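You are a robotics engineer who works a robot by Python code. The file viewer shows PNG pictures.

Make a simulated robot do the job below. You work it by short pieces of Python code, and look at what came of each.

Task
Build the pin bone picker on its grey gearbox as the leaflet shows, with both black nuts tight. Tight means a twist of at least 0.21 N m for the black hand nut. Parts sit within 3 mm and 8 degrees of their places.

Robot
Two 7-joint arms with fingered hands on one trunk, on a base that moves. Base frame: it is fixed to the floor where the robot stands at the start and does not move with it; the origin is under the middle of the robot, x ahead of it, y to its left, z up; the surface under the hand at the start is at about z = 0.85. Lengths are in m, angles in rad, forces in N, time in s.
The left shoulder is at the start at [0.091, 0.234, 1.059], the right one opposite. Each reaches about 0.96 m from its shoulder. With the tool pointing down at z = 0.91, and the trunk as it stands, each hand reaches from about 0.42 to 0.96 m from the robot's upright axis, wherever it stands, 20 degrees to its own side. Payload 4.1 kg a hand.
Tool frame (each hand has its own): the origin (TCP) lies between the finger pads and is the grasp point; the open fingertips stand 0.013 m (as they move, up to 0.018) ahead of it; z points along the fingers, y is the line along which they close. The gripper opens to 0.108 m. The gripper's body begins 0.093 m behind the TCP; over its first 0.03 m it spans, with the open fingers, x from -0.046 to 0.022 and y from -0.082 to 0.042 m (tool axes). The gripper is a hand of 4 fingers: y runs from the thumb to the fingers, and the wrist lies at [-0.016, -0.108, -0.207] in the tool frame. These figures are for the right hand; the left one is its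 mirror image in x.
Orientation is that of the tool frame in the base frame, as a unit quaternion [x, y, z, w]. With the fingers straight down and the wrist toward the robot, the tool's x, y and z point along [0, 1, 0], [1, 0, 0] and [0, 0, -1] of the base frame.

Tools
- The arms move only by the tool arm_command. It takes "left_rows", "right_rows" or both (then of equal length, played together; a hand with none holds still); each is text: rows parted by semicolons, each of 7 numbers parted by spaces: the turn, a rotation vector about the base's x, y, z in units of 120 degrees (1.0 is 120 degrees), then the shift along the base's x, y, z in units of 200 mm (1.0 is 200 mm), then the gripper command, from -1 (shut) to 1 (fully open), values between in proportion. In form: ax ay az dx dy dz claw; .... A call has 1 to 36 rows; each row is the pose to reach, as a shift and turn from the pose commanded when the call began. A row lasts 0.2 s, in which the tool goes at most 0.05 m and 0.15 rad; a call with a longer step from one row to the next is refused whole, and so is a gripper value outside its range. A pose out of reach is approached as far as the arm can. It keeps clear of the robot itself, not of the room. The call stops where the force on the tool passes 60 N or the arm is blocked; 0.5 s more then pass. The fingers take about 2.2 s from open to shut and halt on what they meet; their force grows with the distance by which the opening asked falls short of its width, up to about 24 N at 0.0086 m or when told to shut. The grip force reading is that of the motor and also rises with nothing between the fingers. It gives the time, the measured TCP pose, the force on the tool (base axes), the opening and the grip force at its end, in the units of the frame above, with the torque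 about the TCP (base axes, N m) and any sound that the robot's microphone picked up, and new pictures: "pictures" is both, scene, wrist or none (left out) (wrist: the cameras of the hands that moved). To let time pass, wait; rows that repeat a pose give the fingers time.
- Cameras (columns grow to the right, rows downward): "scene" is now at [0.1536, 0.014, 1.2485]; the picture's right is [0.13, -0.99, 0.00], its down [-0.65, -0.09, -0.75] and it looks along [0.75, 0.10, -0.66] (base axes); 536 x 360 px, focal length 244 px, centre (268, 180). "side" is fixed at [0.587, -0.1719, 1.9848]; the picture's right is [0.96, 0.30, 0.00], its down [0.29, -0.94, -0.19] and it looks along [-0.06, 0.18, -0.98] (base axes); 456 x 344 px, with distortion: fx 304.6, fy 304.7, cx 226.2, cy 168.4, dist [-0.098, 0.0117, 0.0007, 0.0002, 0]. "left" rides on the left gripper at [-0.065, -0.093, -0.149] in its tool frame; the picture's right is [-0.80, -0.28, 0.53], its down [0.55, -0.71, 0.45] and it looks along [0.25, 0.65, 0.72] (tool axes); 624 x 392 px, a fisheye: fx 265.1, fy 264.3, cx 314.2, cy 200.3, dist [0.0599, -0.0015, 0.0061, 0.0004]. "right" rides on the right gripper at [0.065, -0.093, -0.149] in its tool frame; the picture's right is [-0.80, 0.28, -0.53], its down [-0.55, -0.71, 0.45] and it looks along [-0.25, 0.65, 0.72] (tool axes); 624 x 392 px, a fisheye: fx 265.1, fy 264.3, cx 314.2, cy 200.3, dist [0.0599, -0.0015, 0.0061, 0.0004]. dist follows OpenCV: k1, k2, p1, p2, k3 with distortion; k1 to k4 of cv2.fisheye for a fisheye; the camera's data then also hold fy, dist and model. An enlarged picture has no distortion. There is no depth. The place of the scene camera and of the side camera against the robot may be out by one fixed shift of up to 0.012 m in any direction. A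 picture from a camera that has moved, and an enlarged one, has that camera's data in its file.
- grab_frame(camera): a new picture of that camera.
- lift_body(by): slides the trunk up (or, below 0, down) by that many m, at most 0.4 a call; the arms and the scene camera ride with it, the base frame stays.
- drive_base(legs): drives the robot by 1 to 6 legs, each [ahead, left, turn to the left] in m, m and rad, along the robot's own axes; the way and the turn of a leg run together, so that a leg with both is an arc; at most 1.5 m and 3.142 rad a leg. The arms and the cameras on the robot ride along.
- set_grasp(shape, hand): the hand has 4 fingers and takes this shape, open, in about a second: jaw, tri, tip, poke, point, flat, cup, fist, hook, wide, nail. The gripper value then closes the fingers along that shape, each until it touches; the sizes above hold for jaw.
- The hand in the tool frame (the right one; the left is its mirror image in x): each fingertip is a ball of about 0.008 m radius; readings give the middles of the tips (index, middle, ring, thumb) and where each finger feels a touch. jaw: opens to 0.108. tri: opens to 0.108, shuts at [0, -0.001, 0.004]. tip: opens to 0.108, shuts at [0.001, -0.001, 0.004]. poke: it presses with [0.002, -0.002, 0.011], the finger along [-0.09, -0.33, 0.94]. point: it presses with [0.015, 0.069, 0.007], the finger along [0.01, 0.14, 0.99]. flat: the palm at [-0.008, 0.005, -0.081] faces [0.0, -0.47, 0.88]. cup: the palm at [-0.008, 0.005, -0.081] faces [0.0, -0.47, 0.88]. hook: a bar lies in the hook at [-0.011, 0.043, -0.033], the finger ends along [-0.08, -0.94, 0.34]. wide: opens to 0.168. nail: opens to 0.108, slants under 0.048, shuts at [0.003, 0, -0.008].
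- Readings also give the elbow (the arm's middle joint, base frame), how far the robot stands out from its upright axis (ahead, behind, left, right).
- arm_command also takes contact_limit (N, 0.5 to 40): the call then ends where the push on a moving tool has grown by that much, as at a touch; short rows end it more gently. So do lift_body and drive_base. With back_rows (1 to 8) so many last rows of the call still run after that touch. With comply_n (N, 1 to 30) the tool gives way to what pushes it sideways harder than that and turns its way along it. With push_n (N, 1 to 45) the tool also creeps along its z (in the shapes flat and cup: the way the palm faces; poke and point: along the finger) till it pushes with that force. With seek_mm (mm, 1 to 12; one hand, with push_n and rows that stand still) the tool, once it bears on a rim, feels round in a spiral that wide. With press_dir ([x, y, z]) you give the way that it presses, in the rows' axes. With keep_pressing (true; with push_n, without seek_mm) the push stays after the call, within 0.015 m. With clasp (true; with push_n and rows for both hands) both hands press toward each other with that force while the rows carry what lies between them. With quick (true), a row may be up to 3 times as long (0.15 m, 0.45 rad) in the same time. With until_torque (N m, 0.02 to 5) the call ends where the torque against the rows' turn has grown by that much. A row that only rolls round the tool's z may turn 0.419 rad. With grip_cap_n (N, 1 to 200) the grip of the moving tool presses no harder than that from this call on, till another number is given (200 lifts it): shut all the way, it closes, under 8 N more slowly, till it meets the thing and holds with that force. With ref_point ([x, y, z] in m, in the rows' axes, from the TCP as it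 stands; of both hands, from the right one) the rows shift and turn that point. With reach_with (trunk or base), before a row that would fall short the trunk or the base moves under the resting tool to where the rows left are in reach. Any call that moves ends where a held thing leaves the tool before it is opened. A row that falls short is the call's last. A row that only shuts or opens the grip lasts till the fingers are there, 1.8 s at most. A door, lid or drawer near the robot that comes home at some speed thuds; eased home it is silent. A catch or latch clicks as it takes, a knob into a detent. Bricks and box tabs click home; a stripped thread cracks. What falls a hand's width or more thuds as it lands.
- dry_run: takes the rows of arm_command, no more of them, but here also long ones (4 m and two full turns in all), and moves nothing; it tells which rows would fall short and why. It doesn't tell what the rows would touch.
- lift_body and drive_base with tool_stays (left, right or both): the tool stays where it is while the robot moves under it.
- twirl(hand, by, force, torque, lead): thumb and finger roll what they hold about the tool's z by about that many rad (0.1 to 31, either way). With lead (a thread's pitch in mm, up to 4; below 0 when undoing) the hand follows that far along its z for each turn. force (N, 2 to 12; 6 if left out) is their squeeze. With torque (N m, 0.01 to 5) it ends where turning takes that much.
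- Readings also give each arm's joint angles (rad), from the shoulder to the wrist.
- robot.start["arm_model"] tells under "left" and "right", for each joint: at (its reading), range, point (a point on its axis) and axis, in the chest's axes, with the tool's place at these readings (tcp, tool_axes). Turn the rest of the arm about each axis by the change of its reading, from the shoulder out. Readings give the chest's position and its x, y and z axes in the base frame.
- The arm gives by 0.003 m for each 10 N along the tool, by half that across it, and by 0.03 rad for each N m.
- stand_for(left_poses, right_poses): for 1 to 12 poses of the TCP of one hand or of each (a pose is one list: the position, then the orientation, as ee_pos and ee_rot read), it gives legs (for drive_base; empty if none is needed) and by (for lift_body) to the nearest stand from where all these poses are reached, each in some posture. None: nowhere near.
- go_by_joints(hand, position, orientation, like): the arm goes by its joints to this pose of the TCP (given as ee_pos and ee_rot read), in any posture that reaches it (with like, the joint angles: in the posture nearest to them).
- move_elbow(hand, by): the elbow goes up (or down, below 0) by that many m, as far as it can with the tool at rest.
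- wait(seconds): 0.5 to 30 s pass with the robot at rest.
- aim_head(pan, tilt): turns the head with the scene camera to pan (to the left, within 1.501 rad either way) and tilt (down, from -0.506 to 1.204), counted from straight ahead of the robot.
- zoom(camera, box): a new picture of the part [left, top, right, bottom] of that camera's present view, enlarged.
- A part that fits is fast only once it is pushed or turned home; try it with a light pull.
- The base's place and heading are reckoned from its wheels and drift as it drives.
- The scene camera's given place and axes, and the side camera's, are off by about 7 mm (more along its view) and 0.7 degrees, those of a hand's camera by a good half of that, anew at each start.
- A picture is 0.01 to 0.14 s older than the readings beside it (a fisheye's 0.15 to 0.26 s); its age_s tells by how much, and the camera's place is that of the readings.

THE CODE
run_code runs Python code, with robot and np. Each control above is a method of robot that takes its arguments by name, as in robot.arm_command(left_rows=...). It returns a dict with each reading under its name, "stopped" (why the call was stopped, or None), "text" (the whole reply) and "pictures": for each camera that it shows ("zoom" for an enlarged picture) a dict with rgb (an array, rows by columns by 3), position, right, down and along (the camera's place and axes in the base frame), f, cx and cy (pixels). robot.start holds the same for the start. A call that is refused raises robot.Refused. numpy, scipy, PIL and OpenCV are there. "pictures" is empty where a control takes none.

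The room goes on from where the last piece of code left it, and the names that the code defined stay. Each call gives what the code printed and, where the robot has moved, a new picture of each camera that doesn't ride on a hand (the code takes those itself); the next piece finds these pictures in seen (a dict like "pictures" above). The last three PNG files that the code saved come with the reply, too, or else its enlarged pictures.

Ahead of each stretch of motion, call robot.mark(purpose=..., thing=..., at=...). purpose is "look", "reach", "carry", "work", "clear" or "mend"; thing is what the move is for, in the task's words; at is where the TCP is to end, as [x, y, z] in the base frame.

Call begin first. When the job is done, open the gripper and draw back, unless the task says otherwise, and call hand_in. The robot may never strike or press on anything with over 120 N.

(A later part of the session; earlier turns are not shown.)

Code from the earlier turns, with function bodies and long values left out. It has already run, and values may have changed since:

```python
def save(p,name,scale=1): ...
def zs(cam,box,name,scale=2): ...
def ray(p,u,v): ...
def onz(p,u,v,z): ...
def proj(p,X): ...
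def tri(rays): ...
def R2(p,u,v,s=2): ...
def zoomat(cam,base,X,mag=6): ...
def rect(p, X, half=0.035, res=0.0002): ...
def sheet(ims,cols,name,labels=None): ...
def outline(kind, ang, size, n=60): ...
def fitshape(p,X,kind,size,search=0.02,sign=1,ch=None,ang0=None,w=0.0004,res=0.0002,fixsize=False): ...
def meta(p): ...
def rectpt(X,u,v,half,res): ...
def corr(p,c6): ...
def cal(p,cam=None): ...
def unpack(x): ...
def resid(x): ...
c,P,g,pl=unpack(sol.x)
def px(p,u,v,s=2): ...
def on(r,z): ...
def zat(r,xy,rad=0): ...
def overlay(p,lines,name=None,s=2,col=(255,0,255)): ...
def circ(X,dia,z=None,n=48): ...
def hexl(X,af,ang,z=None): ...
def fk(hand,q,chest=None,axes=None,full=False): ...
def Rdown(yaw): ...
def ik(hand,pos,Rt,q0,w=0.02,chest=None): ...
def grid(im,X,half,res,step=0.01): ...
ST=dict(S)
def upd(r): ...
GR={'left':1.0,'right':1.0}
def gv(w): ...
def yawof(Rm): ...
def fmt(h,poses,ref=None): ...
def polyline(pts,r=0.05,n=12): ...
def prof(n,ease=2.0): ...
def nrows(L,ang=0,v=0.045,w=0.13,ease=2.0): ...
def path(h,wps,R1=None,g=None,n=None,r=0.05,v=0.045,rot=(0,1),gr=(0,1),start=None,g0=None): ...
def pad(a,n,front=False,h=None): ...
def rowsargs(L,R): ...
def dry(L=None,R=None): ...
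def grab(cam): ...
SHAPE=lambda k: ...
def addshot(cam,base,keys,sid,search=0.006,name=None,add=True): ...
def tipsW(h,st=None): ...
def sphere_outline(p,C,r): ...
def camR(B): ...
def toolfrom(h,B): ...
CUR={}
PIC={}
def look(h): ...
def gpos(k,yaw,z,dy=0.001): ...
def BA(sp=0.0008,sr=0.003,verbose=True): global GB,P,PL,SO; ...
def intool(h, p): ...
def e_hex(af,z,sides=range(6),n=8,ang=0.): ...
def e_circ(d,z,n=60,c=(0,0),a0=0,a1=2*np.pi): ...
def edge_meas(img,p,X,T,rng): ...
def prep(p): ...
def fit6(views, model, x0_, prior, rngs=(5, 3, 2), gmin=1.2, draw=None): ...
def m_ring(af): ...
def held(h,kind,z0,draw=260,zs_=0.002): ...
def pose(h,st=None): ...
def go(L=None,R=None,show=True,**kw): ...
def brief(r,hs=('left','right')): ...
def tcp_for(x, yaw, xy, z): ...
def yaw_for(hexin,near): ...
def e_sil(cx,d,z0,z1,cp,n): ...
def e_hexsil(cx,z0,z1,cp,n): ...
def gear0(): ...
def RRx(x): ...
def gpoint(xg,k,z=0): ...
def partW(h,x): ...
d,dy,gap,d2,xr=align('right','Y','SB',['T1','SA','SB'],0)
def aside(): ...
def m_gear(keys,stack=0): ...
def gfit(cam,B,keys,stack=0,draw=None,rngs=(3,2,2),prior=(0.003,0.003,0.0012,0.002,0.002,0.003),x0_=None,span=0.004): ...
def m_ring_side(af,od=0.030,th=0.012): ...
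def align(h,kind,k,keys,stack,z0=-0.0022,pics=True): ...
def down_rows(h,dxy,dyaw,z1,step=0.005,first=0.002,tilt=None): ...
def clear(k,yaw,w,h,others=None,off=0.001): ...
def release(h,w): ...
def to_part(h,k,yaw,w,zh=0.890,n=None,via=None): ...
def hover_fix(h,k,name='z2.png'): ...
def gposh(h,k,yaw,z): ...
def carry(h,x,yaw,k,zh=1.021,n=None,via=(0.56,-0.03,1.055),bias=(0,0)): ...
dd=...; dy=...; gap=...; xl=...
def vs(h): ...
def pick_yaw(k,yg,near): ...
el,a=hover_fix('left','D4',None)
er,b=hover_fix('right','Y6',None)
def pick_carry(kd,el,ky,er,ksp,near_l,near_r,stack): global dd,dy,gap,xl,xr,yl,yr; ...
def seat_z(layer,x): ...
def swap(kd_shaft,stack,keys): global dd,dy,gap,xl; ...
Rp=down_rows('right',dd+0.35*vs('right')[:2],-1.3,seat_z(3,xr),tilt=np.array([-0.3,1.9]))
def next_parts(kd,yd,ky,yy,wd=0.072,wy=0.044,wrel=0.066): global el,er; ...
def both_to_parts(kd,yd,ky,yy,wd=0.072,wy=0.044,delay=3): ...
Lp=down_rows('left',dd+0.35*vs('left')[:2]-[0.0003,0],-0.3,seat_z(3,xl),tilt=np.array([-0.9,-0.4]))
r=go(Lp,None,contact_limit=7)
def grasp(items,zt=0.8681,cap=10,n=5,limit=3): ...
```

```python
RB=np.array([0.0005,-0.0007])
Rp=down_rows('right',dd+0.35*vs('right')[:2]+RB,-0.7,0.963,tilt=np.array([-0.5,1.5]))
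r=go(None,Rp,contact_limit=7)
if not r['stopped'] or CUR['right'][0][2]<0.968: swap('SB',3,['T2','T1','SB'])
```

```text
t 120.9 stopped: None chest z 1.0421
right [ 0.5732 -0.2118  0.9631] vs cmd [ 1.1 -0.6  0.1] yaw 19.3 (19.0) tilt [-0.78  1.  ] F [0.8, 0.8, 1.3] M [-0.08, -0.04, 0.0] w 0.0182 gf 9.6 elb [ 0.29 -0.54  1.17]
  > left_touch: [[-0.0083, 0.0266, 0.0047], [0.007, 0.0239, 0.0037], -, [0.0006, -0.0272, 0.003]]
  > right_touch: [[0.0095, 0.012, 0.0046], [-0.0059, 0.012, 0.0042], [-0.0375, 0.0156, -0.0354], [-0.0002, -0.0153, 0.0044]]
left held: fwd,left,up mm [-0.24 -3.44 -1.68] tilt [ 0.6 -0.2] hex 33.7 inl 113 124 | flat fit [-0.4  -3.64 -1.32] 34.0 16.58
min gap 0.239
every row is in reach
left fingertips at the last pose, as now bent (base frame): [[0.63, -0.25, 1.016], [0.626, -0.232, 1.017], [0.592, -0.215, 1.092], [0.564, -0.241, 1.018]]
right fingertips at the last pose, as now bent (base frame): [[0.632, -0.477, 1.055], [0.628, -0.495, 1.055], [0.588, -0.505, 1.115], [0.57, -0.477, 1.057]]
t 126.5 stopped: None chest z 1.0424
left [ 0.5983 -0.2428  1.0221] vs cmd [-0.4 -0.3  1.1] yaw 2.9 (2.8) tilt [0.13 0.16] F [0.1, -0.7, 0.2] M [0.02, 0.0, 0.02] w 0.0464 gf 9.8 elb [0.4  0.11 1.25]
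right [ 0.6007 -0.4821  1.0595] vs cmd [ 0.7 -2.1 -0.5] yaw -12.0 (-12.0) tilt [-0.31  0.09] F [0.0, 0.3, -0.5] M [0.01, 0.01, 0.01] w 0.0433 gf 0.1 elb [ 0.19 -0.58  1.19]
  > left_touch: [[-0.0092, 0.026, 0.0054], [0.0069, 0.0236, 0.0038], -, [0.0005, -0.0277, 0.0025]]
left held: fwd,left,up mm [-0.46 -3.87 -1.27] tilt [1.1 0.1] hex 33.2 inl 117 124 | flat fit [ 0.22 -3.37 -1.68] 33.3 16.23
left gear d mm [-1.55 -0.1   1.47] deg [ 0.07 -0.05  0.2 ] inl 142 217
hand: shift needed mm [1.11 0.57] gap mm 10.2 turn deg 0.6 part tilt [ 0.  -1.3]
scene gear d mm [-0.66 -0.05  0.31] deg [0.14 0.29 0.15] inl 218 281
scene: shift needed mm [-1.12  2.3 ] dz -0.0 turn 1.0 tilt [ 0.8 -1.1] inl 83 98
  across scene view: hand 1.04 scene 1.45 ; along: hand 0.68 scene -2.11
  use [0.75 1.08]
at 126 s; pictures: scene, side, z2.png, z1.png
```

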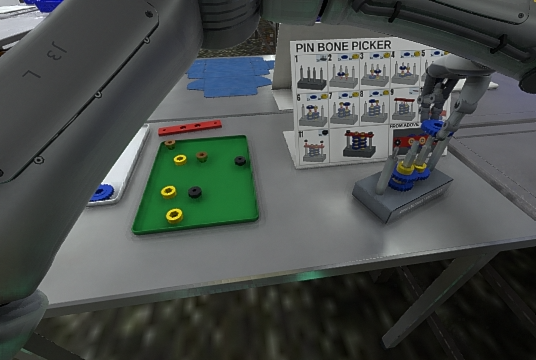

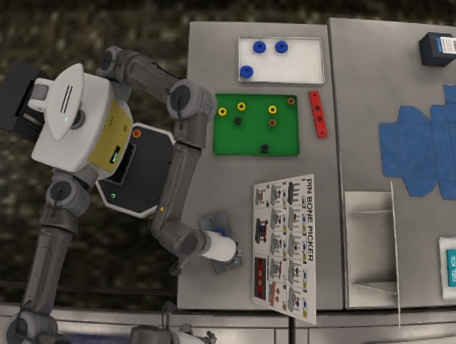

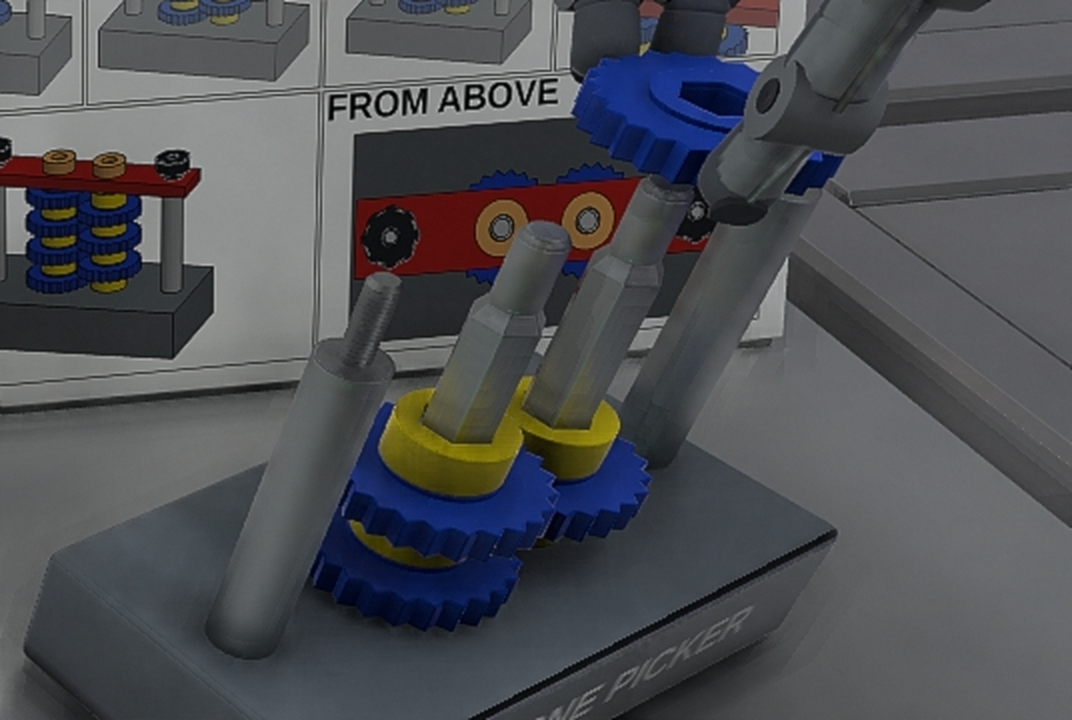

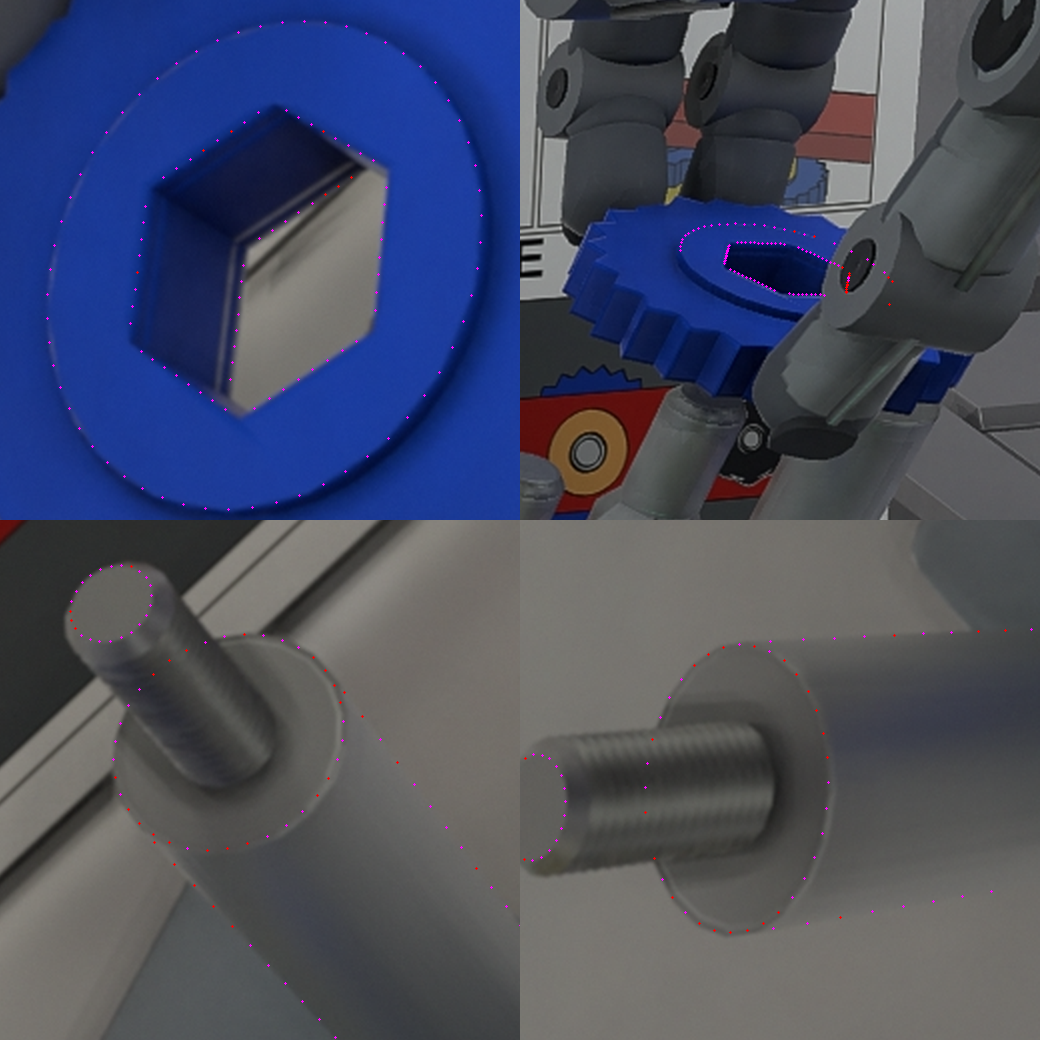

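```python
Lp=down_rows('left',dd+0.35*vs('left')[:2]-[0.0003,0],0.7,seat_z(4,xl),tilt=np.array([0.2,-1.0]))
r=go(Lp,None,contact_limit=7)
if not r['stopped'] or CUR['left'][0][2]<0.95: next_parts('D6',30,'Y4',8,wd=0.070,wy=0.044)
```

```text
t 130.3 stopped: None chest z 1.0428
left [ 0.5985 -0.2412  0.9438] vs cmd [-0.5  0.2 -0.2] yaw 3.3 (3.5) tilt [ 0.18 -0.68] F [1.0, -0.4, -0.2] M [-0.01, 0.04, 0.03] w 0.0467 gf 10.2 elb [0.42 0.11 1.21]
  > left_touch: [[-0.0092, 0.0269, 0.0036], [0.0067, 0.0235, 0.004], -, [0.0013, -0.0274, 0.0028]]
30 8 (np.float64(7.3), np.float64(10.5), 'D5') (np.float64(7.2), np.float64(28.2), 'B2')
rows 25 min gap 0.24
every row is in reach
left fingertips at the last pose, as now bent (base frame): [[0.631, 0.611, 0.885], [0.622, 0.628, 0.886], [0.571, 0.619, 0.95], [0.553, 0.582, 0.887]]
right fingertips at the last pose, as now bent (base frame): [[0.657, 0.329, 0.885], [0.661, 0.31, 0.885], [0.627, 0.287, 0.95], [0.6, 0.308, 0.887]]
t 138.3 stopped: None chest z 1.0415
left [0.5918 0.5997 0.8897] vs cmd [-0.1  0.4 -0.3] yaw 29.9 (30.0) tilt [-0.34  0.29] F [0.3, -0.2, 0.5] M [-0.02, -0.02, 0.03] w 0.0703 gf 0.1 elb [0.15 0.6  1.17]
right [0.6307 0.314  0.8901] vs cmd [ 1.2 -1.5  0.1] yaw 8.2 (8.0) tilt [-0.05 -0.04] F [0.0, -1.0, 0.8] M [-0.01, 0.02, 0.0] w 0.043 gf 0.1 elb [ 0.41 -0.04  1.14]
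[[-0.0098, 0.042, 0.0049], [0.0095, 0.0427, 0.0042], [0.0271, -0.0082, -0.06], [0.0038, -0.0422, 0.0028]] [[0.0101, 0.0286, 0.0034], [-0.0095, 0.0301, 0.0037], [-0.0275, -0.007, -0.0602], [-0.0026, -0.0295, 0.0029]]
left D6 seen-nominal mm [ 0.5 -0.8] correction [ 0.6 -1.2] hex 57.8 size 16.85 score 1.97
right Y4 seen-nominal mm [ 0.5 -0.4] correction [-0.8  1.1] hex 21.1 size 16.61 score 2.35
at 138 s; pictures: scene, side, z1.png, z2.png
```

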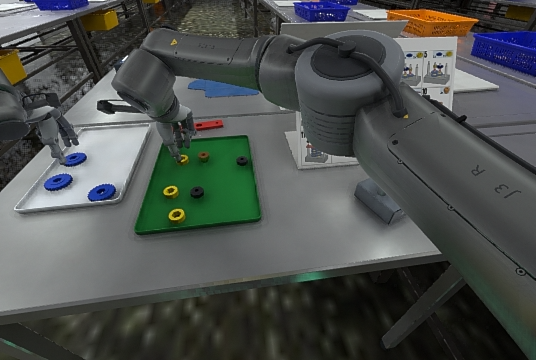

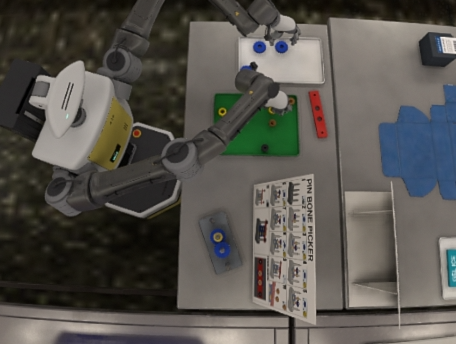

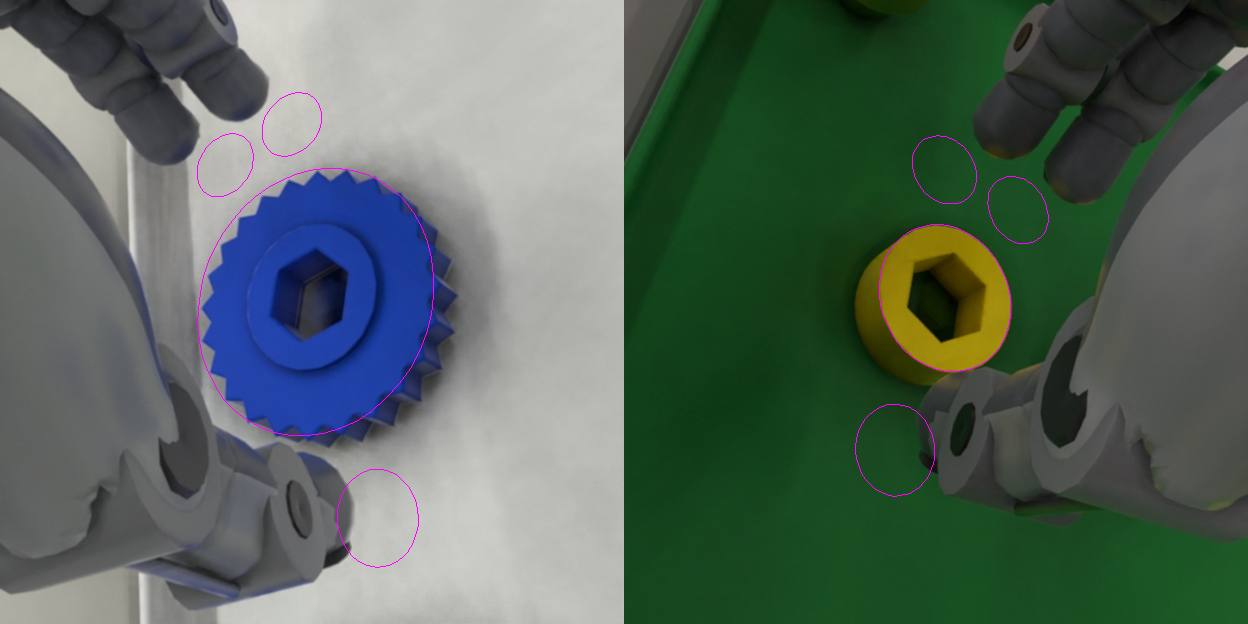

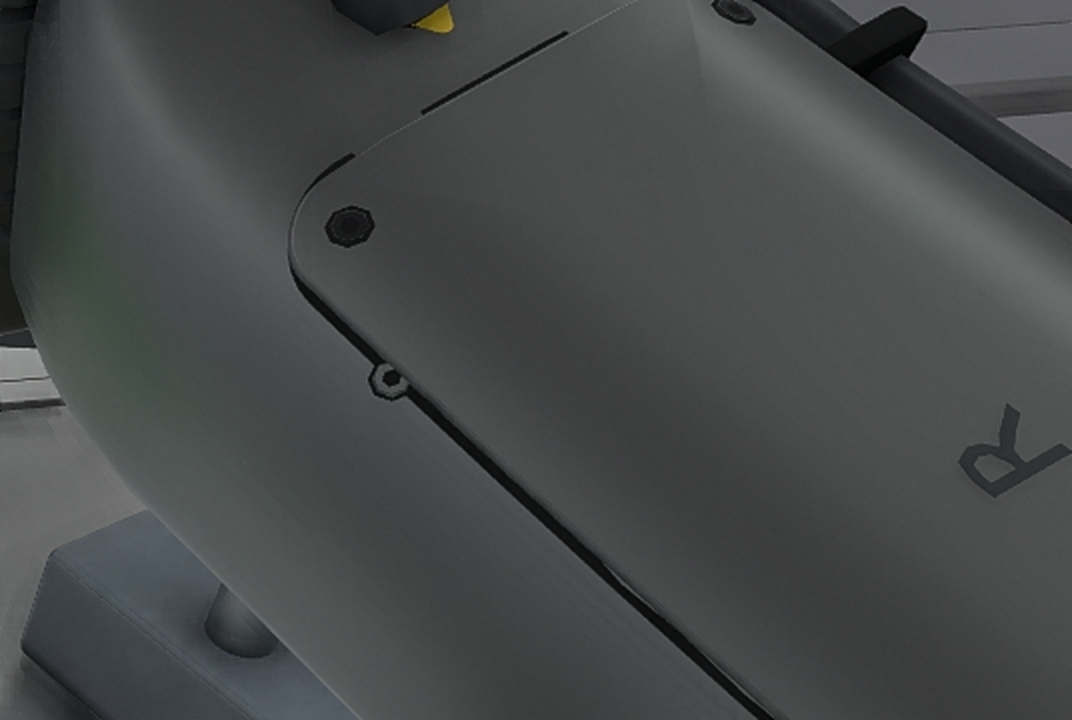

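```python
pick_carry('D6',el,'Y4',er,'SB',8,22,4)
```

```text
t 139.6 stopped: None chest z 1.0415
left [0.5927 0.602  0.8677] vs cmd [-0.6  2.5 -0.5] yaw 30.0 (30.0) tilt [-0.37  0.4 ] F [1.0, -0.3, -0.3] M [0.0, 0.02, 0.0] w 0.0703 gf 0.0 elb [0.16 0.6  1.16]
right [0.6286 0.3157 0.8678] vs cmd [-0.3 -0.1 -0.2] yaw 8.1 (8.0) tilt [-0.16 -0.1 ] F [0.6, 0.1, 0.0] M [0.0, -0.04, -0.02] w 0.043 gf 0.0 elb [ 0.41 -0.03  1.13]
t 140.9 stopped: None chest z 1.0414
left [0.5927 0.6019 0.868 ] vs cmd [-0.6  2.3 -0.2] yaw 30.0 (30.0) tilt [-0.35  0.38] F [-0.07, -0.01, 0.11] M [0.01, -0.02, 0.01] w 0.0506 gf 10.2 elb [0.16 0.6  1.17]
right [0.6294 0.3161 0.8673] vs cmd [ 0.5  0.2 -0.7] yaw 8.2 (8.0) tilt [ 0.01 -0.07] F [0.01, 0.01, 0.12] M [-0.01, 0.01, 0.01] w 0.0255 gf 9.6 elb [ 0.41 -0.03  1.13]
  > left_touch: [[-0.0071, 0.0268, 0.0042], [0.007, 0.0256, 0.0044], -, [0.0027, -0.0279, 0.0025]]
  > right_touch: [[0.0073, 0.0141, 0.0044], [-0.0065, 0.0137, 0.0037], -, [-0.001, -0.014, 0.0031]]
left held: fwd,left,up mm [-0.95 -0.55 -2.61] tilt [-0.  -0.5] hex 28.0 inl 112 122 | flat fit [-1.3  -0.77 -1.99] 27.9 16.92
right held: fwd,left,up mm [ 0.14 -0.57 -1.56] tilt [0.  0.7] hex 12.5 inl 65 109 | flat fit [-0.03 -0.44 -1.29] 12.7 16.47
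yaws 8.497446421628702 23.993782922339115
min gap 0.286
every row is in reach
left fingertips at the last pose, as now bent (base frame): [[0.592, 0.095, 1.046], [0.588, 0.114, 1.046], [0.547, 0.126, 1.111], [0.525, 0.099, 1.047]]
right fingertips at the last pose, as now bent (base frame): [[0.613, -0.229, 1.016], [0.62, -0.247, 1.016], [0.604, -0.274, 1.083], [0.582, -0.255, 1.017]]
t 146.0 stopped: None chest z 1.0427
left [0.5612 0.0992 1.0497] vs cmd [ 1.2 -0.8 -0.3] yaw 8.7 (8.5) tilt [0.23 0.07] F [0.1, 0.3, -0.7] M [0.03, 0.01, 0.0] w 0.0481 gf 9.9 elb [0.35 0.43 1.28]
right [ 0.6004 -0.2441  1.0195] vs cmd [ 1.1  1.7 -1.5] yaw 24.1 (24.0) tilt [-0.29 -0.18] F [-0.4, 1.6, 0.1] M [-0.03, 0.03, 0.01] w 0.0236 gf 10.0 elb [ 0.28 -0.54  1.18]
  > left_touch: [[-0.0077, 0.0273, 0.0042], [0.0083, 0.0251, 0.0039], -, [0.0029, -0.0273, 0.0033]]
  > right_touch: [[0.0069, 0.0141, 0.0039], [-0.0073, 0.014, 0.0042], -, [-0.0011, -0.014, 0.0028]]
right held: fwd,left,up mm [ 2.76 -0.85 -2.1 ] tilt [-0.6 -0.3] hex 13.5 inl 79 115 | flat fit [ 2.71 -1.58 -1.56] 20.6 15.48
right gear d mm [0.51 1.91 0.5 ] deg [-0.02  0.09  0.16] inl 134 190
hand: shift needed mm [-2.04 -0.25] gap mm 7.7 turn deg -1.0 part tilt [-0.2  0.6]
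scene gear d mm [-0.7   0.09  0.31] deg [0.12 0.33 0.16] inl 217 287
scene: shift needed mm [-3.78 -0.19] dz 0.13 turn -0.2 tilt [1.3 0.1] inl 115 138
  across scene view: hand -1.22 scene -2.03 ; along: hand -1.65 scene -3.20
  use [-2.57 -0.56]
at 146 s; pictures: scene, side, z2.png, z1.png
```

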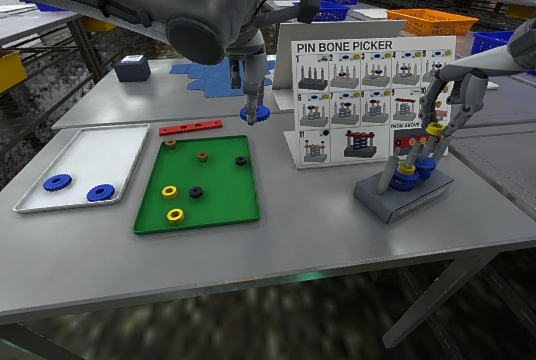

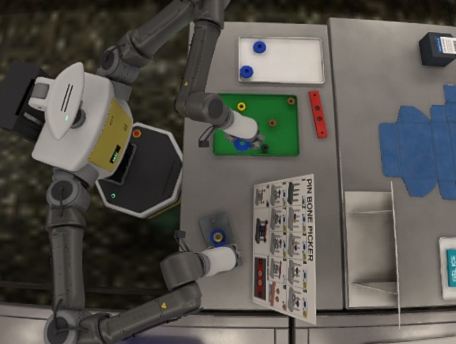

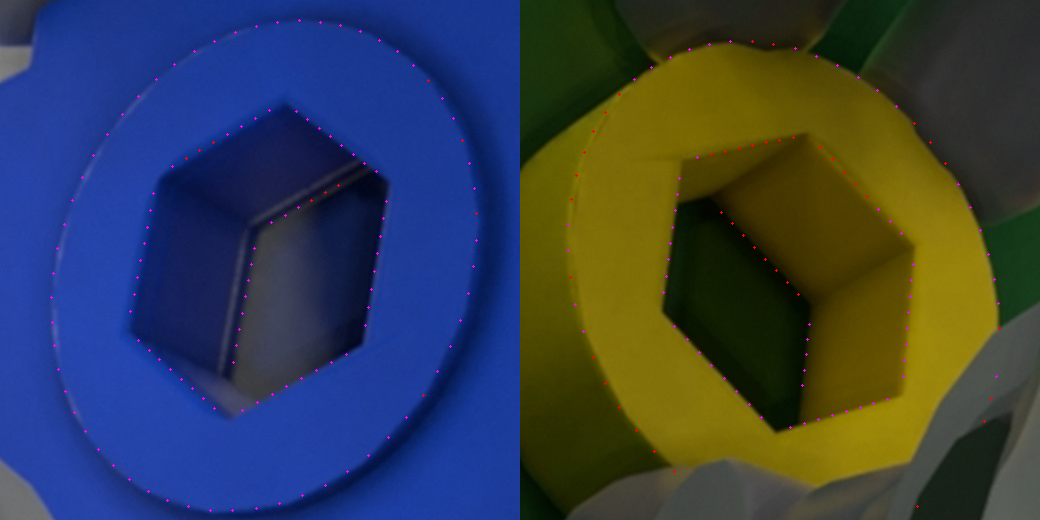

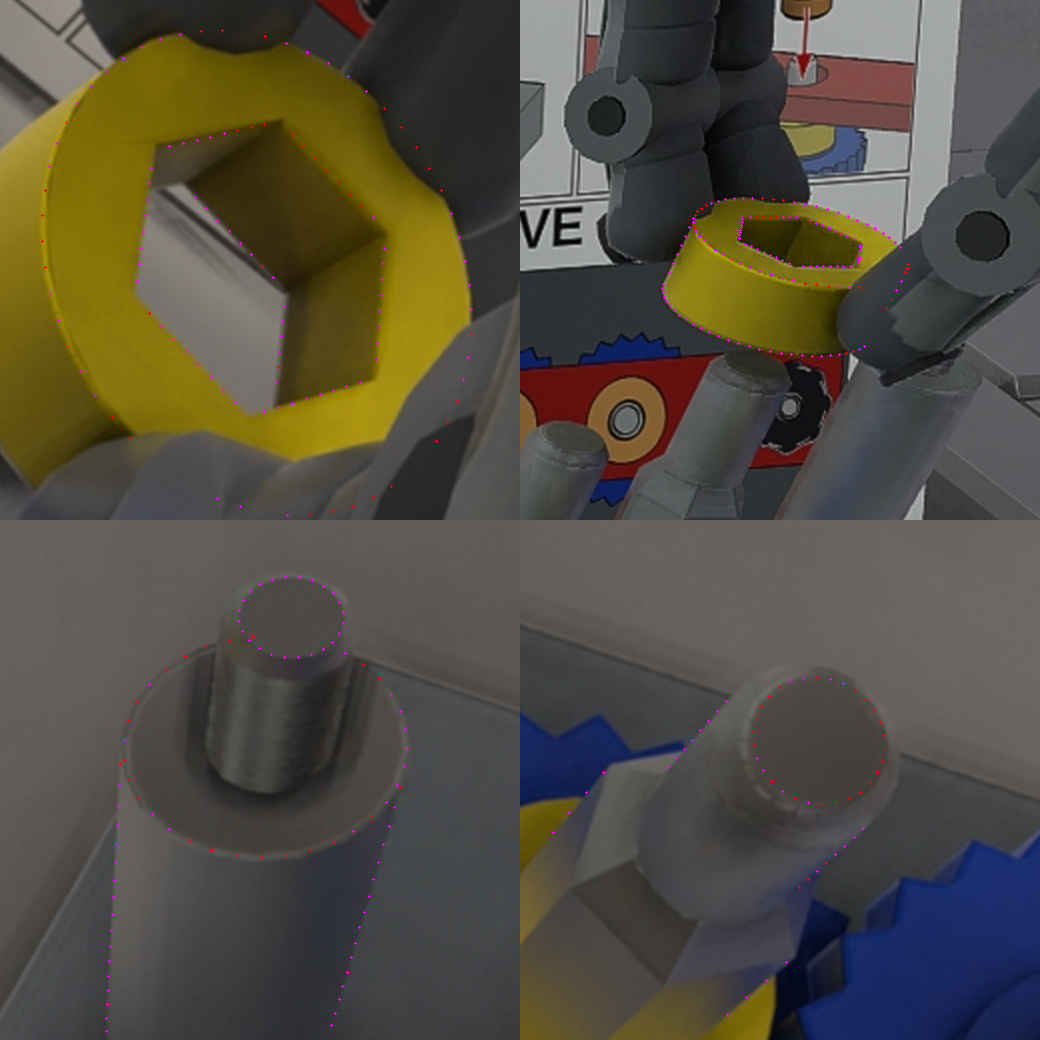

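```python
Rp=down_rows('right',dd+0.35*vs('right')[:2]+RB,-0.6,seat_z(5,xr),tilt=np.array([0.3,0.3]))
r=go(None,Rp,contact_limit=7)
if not r['stopped'] or CUR['right'][0][2]<0.962: swap('SA',4,['SB','T2','T1'])
```

```text
t 149.3 stopped: None chest z 1.0394
right [ 0.5966 -0.2465  0.9566] vs cmd [-0.9 -0.  -0.2] yaw 23.5 (23.4) tilt [ 0.19 -0.23] F [0.4, -0.8, 0.0] M [-0.02, 0.03, -0.04] w 0.0241 gf 9.6 elb [ 0.28 -0.55  1.16]
  > left_touch: [[-0.008, 0.0274, 0.0047], [0.0081, 0.0248, 0.0049], -, [0.0032, -0.028, 0.0024]]
  > right_touch: [[0.0064, 0.0144, 0.0037], [-0.0071, 0.0136, 0.0034], -, [-0.0009, -0.0143, 0.0028]]
left held: fwd,left,up mm [-0.16 -0.93 -2.18] tilt [-0.3 -1. ] hex 28.4 inl 115 122 | flat fit [ 0.13 -0.64 -2.61] 28.4 17.04
min gap 0.274
every row is in reach
left fingertips at the last pose, as now bent (base frame): [[0.604, -0.214, 1.017], [0.599, -0.195, 1.017], [0.563, -0.182, 1.092], [0.537, -0.21, 1.018]]
right fingertips at the last pose, as now bent (base frame): [[0.63, -0.478, 1.055], [0.627, -0.496, 1.055], [0.587, -0.505, 1.12], [0.57, -0.476, 1.057]]
t 154.5 stopped: None chest z 1.0427
left [ 0.5706 -0.2106  1.0215] vs cmd [-1.3 -1.7  0.5] yaw 8.3 (8.1) tilt [0.02 0.13] F [-0.5, -0.4, -1.0] M [0.02, -0.01, 0.02] w 0.048 gf 10.0 elb [0.4  0.13 1.27]
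right [ 0.5994 -0.4808  1.0598] vs cmd [-0.6 -0.8 -0.2] yaw -11.6 (-12.0) tilt [-0.36  0.13] F [-0.6, -0.6, -0.4] M [-0.01, 0.01, 0.01] w 0.0441 gf 0.1 elb [ 0.19 -0.58  1.19]
  > left_touch: [[-0.0081, 0.0268, 0.0039], [0.0068, 0.0249, 0.0041], -, [0.0027, -0.0278, 0.0028]]
left held: fwd,left,up mm [-0.22 -1.14 -1.96] tilt [-0.1 -0.9] hex 28.1 inl 117 122 | flat fit [ 0.6  -0.99 -2.18] 31.0 16.08
left gear d mm [-1.35 -1.51  0.85] deg [ 0.06 -0.01  0.11] inl 132 211
hand: shift needed mm [1.87 0.4 ] gap mm 9.5 turn deg 0.2 part tilt [-0.9 -0.2]
scene gear d mm [-0.77  0.01  0.65] deg [0.04 0.16 0.17] inl 175 258
scene: shift needed mm [-0.02  2.76] dz -0.16 turn -0.1 tilt [-0.6 -0.1] inl 97 108
  across scene view: hand 1.22 scene 2.43 ; along: hand 1.47 scene -1.30
  use [1.75 1.35]
at 154 s; pictures: scene, side, z2.png, z1.png
```

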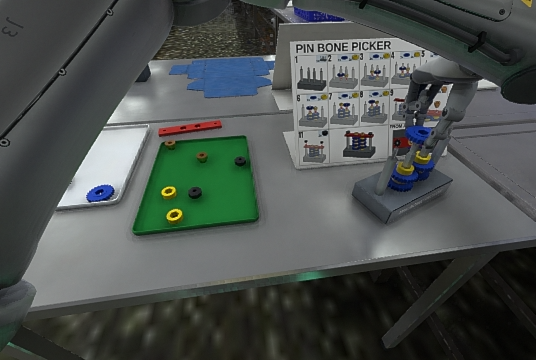

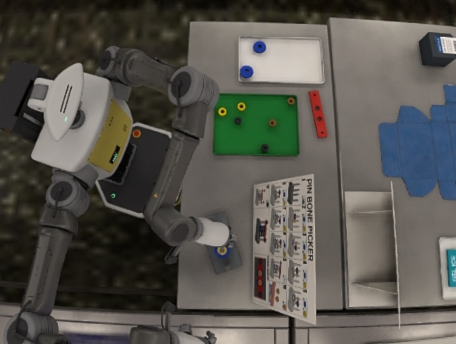

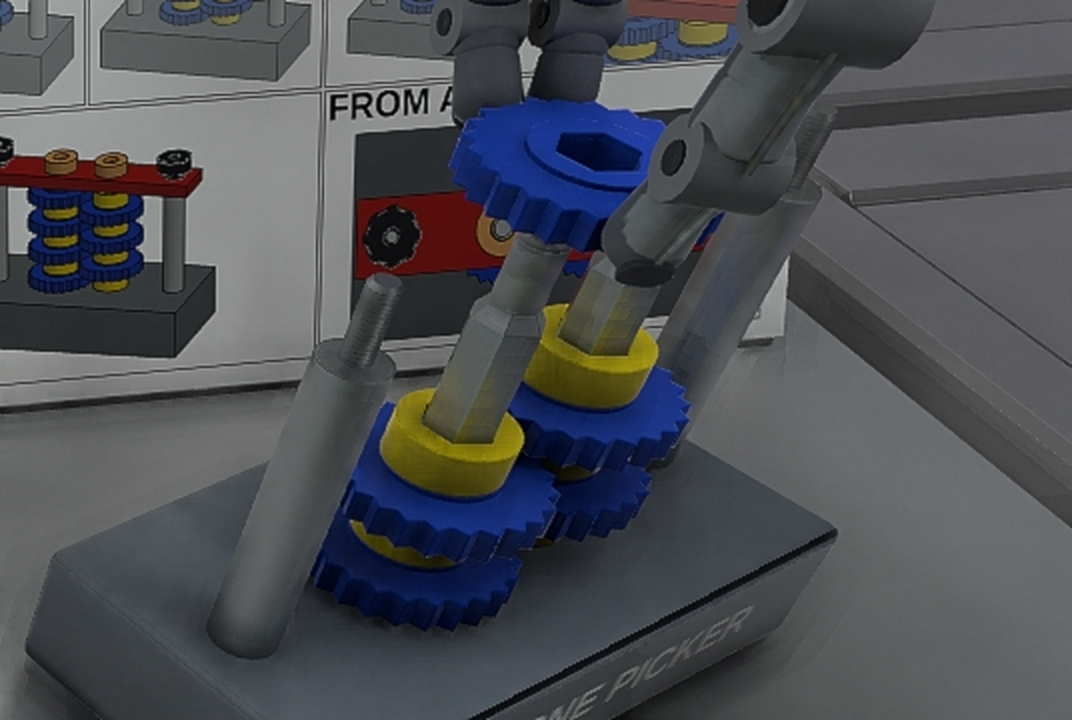

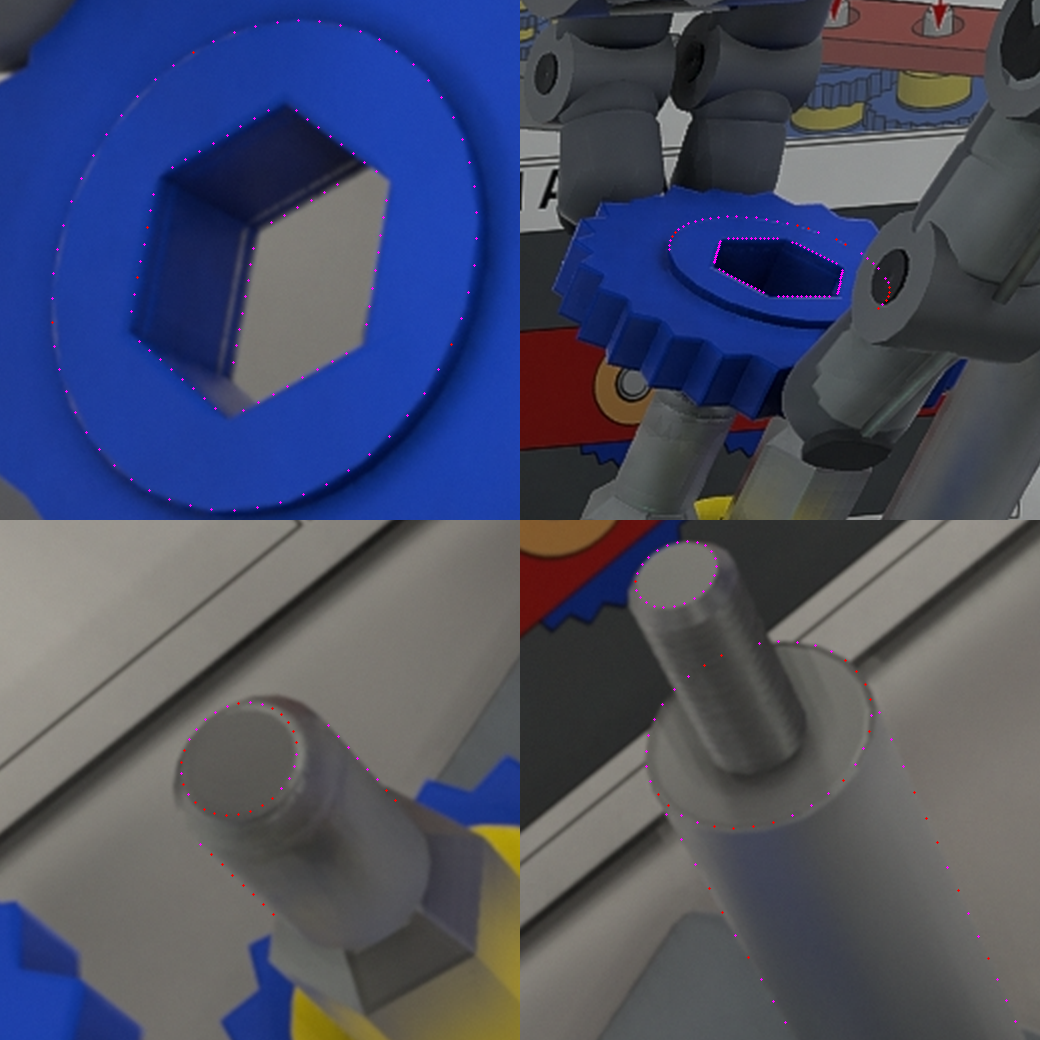

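```python
Lp=down_rows('left',dd+0.35*vs('left')[:2],0.1,seat_z(5,xl),tilt=np.array([-0.7,-0.1]))
r=go(Lp,None,contact_limit=7)
if not r['stopped'] or CUR['left'][0][2]<0.961: next_parts('D5',10,'Y2',-6,wd=0.072,wy=0.044)
```

```text
t 157.8 stopped: None chest z 1.0427
left [ 0.5725 -0.2082  0.9585] vs cmd [-0.8 -0.1  1.8] yaw 8.2 (8.2) tilt [-0.67  0.08] F [0.8, -2.4, 0.4] M [-0.01, 0.02, 0.01] w 0.048 gf 10.0 elb [0.42 0.13 1.24]
  > left_touch: [[-0.0081, 0.0269, 0.0048], [0.0075, 0.0254, 0.004], -, [0.0028, -0.028, 0.0027]]
10 -6 (np.float64(8.2), np.float64(25.7), 'wall') (np.float64(7.2), np.float64(28.6), 'N1')
rows 24 min gap 0.275
every row is in reach
left fingertips at the last pose, as now bent (base frame): [[0.546, 0.569, 0.886], [0.543, 0.588, 0.886], [0.492, 0.597, 0.95], [0.463, 0.568, 0.887]]
right fingertips at the last pose, as now bent (base frame): [[0.539, 0.297, 0.885], [0.537, 0.278, 0.885], [0.499, 0.265, 0.95], [0.479, 0.292, 0.887]]
t 165.2 stopped: None chest z 1.0424
left [0.5079 0.5718 0.8881] vs cmd [ 2.9  0.8 -1.9] yaw 9.9 (10.0) tilt [-0.04  0.02] F [-0.4, 0.5, -0.2] M [-0.03, 0.02, 0.03] w 0.0711 gf 0.3 elb [0.06 0.6  1.17]
right [0.5098 0.2924 0.8886] vs cmd [ 0.8  0.9 -1.4] yaw -5.9 (-6.0) tilt [-0.2   0.04] F [0.2, 0.6, 0.9] M [-0.04, -0.03, 0.02] w 0.0441 gf 0.1 elb [ 0.41 -0.04  1.18]
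[[-0.0101, 0.0438, 0.0043], [0.0089, 0.0435, 0.0035], [0.0265, -0.0083, -0.0598], [0.0054, -0.0442, 0.0027]] [[0.0092, 0.0292, 0.0039], [-0.01, 0.0289, 0.0038], [-0.0264, -0.0082, -0.0597], [-0.0028, -0.0303, 0.0032]]
left D5 seen-nominal mm [ 1.9 -2.1] correction [-1.1 -2.9] hex 38.1 size 16.76 score 1.92
right Y2 seen-nominal mm [ 0.6 -0.3] correction [-0.2 -1.2] hex 8.2 size 16.47 score 2.36
at 165 s; pictures: scene, side, z1.png, z2.png
```

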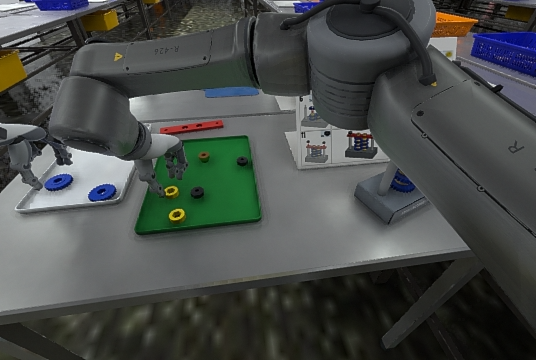

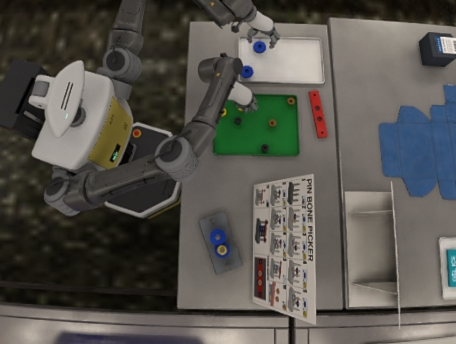

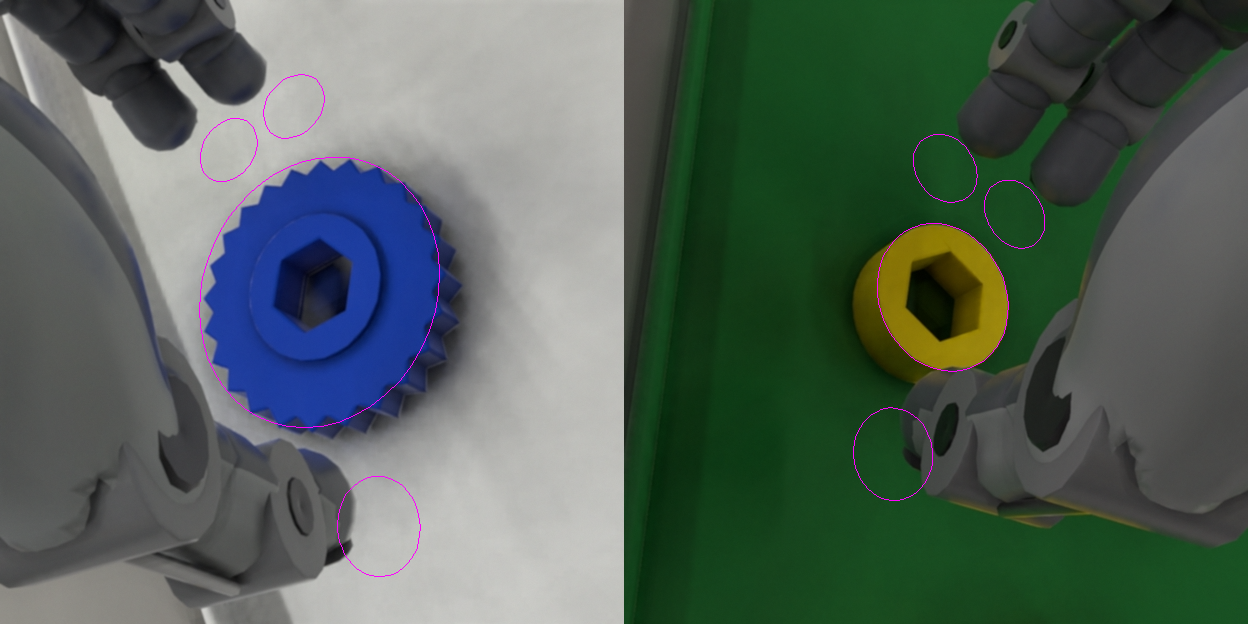

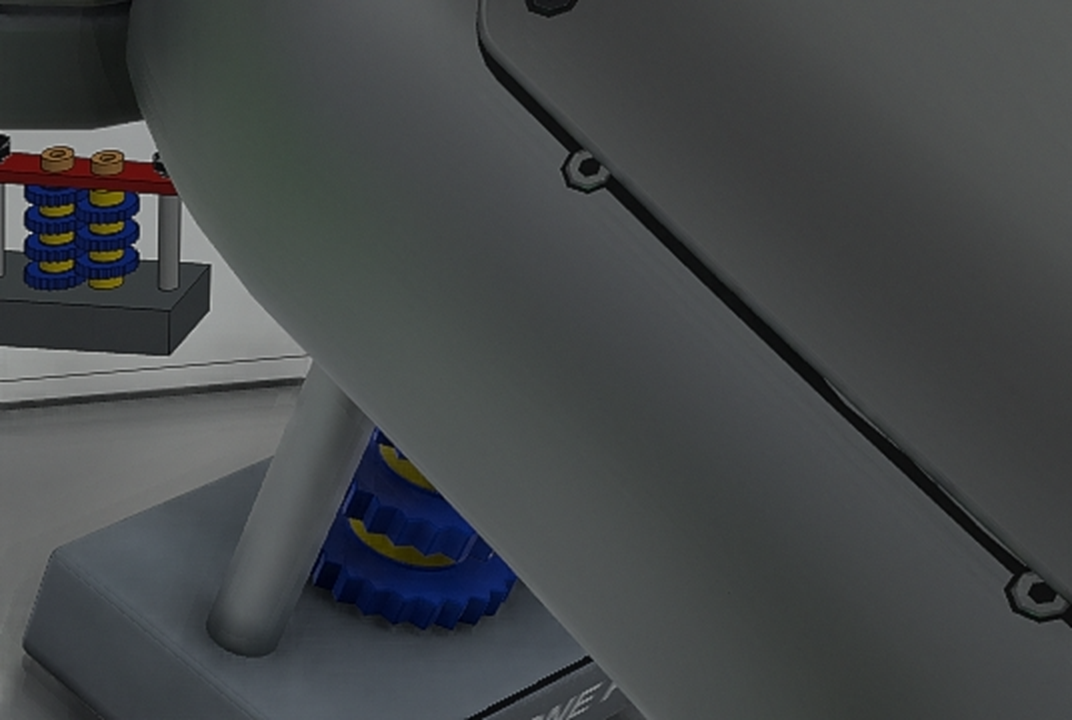

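```python
D1V={'left':cal(zoomat('left',cal(PIC['left']),P['D1'],3.5)),'right':cal(zoomat('right',cal(PIC['right']),P['D1'],3.5))}
ims=[]
for h in D1V:
    f=fitshape(D1V[h],P['D1'],'hex',0.0168,search=0.005); print(h,f); D1V[h+'C']=f['C']; ims.append(rect(D1V[h],f['C'],0.06,0.0002))
sheet(ims,2,'z3.png')
pick_carry('D5',el,'Y2',er,'SA',8,22,5)
```

```text
left {'C': array([0.4883, 0.443 , 0.866 ]), 'ang': np.float64(50.33236238078069), 'size': np.float64(16.82434121460294), 'score': np.float64(1.772176859342068), 'uv': array([235.9741, 287.4339])}
Traceback (most recent call last):
  File "code58", line 4, in <module>
    for h in D1V:
             ^^^
RuntimeError: dictionary changed size during iteration
at 165 s; pictures: 594_zoom.png, 595_zoom.png
```

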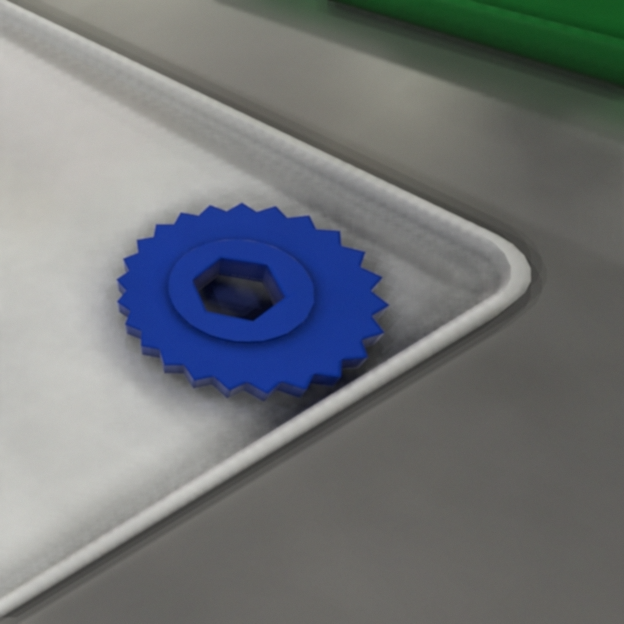

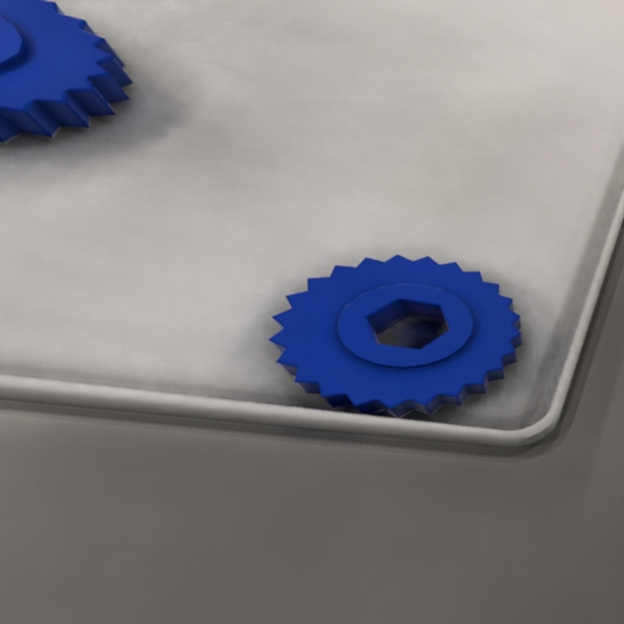

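```python
ims=[]
for h in('left','right'):
    f=fitshape(D1V[h],P['D1'],'hex',0.0168,search=0.005); print(h,f); D1V[h+'C']=f['C']; ims.append(rect(D1V[h],f['C'],0.06,0.0002))
sheet(ims,2,'z3.png')
pick_carry('D5',el,'Y2',er,'SA',8,22,5)
```

```text
left {'C': array([0.4883, 0.443 , 0.866 ]), 'ang': np.float64(50.33236238078069), 'size': np.float64(16.82434121460294), 'score': np.float64(1.772176859342068), 'uv': array([235.9741, 287.4339])}
right {'C': array([0.4873, 0.4436, 0.866 ]), 'ang': np.float64(50.7426704586332), 'size': np.float64(16.38614589985787), 'score': np.float64(1.7415671519556597), 'uv': array([409.4479, 322.9446])}
t 166.7 stopped: None chest z 1.0424
left [0.5062 0.5699 0.868 ] vs cmd [ 0.1  0.5 -0.9] yaw 9.9 (10.0) tilt [-0.09  0.11] F [-0.7, 0.4, 0.3] M [0.03, 0.02, 0.01] w 0.0711 gf 0.1 elb [0.06 0.6  1.17]
right [0.5094 0.2903 0.8698] vs cmd [ 0.4 -0.5  1. ] yaw -5.9 (-6.0) tilt [-0.1  -0.11] F [-0.1, -0.2, 0.2] M [0.02, -0.03, 0.03] w 0.0441 gf 0.0 elb [ 0.41 -0.04  1.17]
t 168.4 stopped: None chest z 1.0424
left [0.5063 0.5699 0.8683] vs cmd [ 0.2  0.5 -0.7] yaw 9.9 (10.0) tilt [-0.05  0.11] F [0.04, 0.15, 0.09] M [-0.02, -0.02, -0.05] w 0.049 gf 10.1 elb [0.06 0.6  1.17]
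right [0.5096 0.2904 0.8699] vs cmd [ 0.6 -0.4  1.1] yaw -5.9 (-6.0) tilt [-0.1 -0.1] F [0.02, -0.11, 0.04] M [0.0, -0.04, 0.0] w 0.023 gf 8.3 elb [ 0.41 -0.04  1.17]
  > left_touch: [[-0.0072, 0.0266, 0.0047], [0.0082, 0.0267, 0.004], -, [0.003, -0.0279, 0.0041]]
  > right_touch: [[0.0074, 0.0141, 0.0038], [-0.0078, 0.0119, 0.0035], -, [-0.0005, -0.0148, 0.0023]]
left held: fwd,left,up mm [ 0.34  0.99 -2.5 ] tilt [ 0.6 -0.2] hex 29.0 inl 104 123 | flat fit [ 0.21  0.95 -2.29] 28.9 16.95
right held: fwd,left,up mm [ 1.92  1.45 -3.73] tilt [-0.5  0.3] hex 14.2 inl 72 117 | flat fit [ 1.92  1.35 -3.88] 13.6 16.66
yaws 7.478231617283715 22.33680240203083
min gap 0.278
every row is in reach
left fingertips at the last pose, as now bent (base frame): [[0.591, 0.096, 1.046], [0.589, 0.115, 1.046], [0.548, 0.126, 1.115], [0.525, 0.099, 1.047]]
right fingertips at the last pose, as now bent (base frame): [[0.586, -0.197, 1.016], [0.591, -0.215, 1.016], [0.575, -0.241, 1.086], [0.553, -0.222, 1.017]]
t 173.3 stopped: None chest z 1.0423
left [0.5593 0.1011 1.0498] vs cmd [-0.7  1.1 -0.2] yaw 7.5 (7.5) tilt [-0.07  0.2 ] F [-0.7, -0.3, -0.1] M [0.0, 0.01, -0.01] w 0.0476 gf 9.4 elb [0.34 0.43 1.27]
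right [ 0.5721 -0.2114  1.0217] vs cmd [0.5 0.8 0.7] yaw 22.7 (22.3) tilt [-0.31 -0.24] F [0.3, 0.7, 0.7] M [-0.02, 0.04, -0.01] w 0.0222 gf 7.0 elb [ 0.29 -0.54  1.19]
  > left_touch: [[-0.0085, 0.026, 0.0044], [0.0078, 0.0258, 0.0047], -, [0.0032, -0.0283, 0.0042]]
  > right_touch: [[0.007, 0.0137, 0.0037], [-0.0058, 0.0118, 0.0043], -, [-0.001, -0.0151, 0.003]]
right held: fwd,left,up mm [ 1.42  1.58 -3.83] tilt [-1.3 -0.5] hex 14.4 inl 76 118 | flat fit [ 1.1   2.05 -3.73] 14.2 17.42
right gear d mm [-1.67 -0.53  2.28] deg [ 0.09 -0.06 -0.02] inl 89 127
hand: shift needed mm [-0.64 -0.77] gap mm 6.4 turn deg -0.6 part tilt [-0.6  1.2]
scene gear d mm [-1.1   0.19  1.17] deg [0.05 0.11 0.17] inl 183 266
scene: shift needed mm [-1.85  1.22] dz 0.28 turn -0.7 tilt [0.5 0.3] inl 106 141
  across scene view: hand -0.98 scene 0.22 ; along: hand -0.21 scene -2.21
  use [-0.63  0.11]
at 173 s; pictures: scene, side, z3.png, z2.png, z1.png
```

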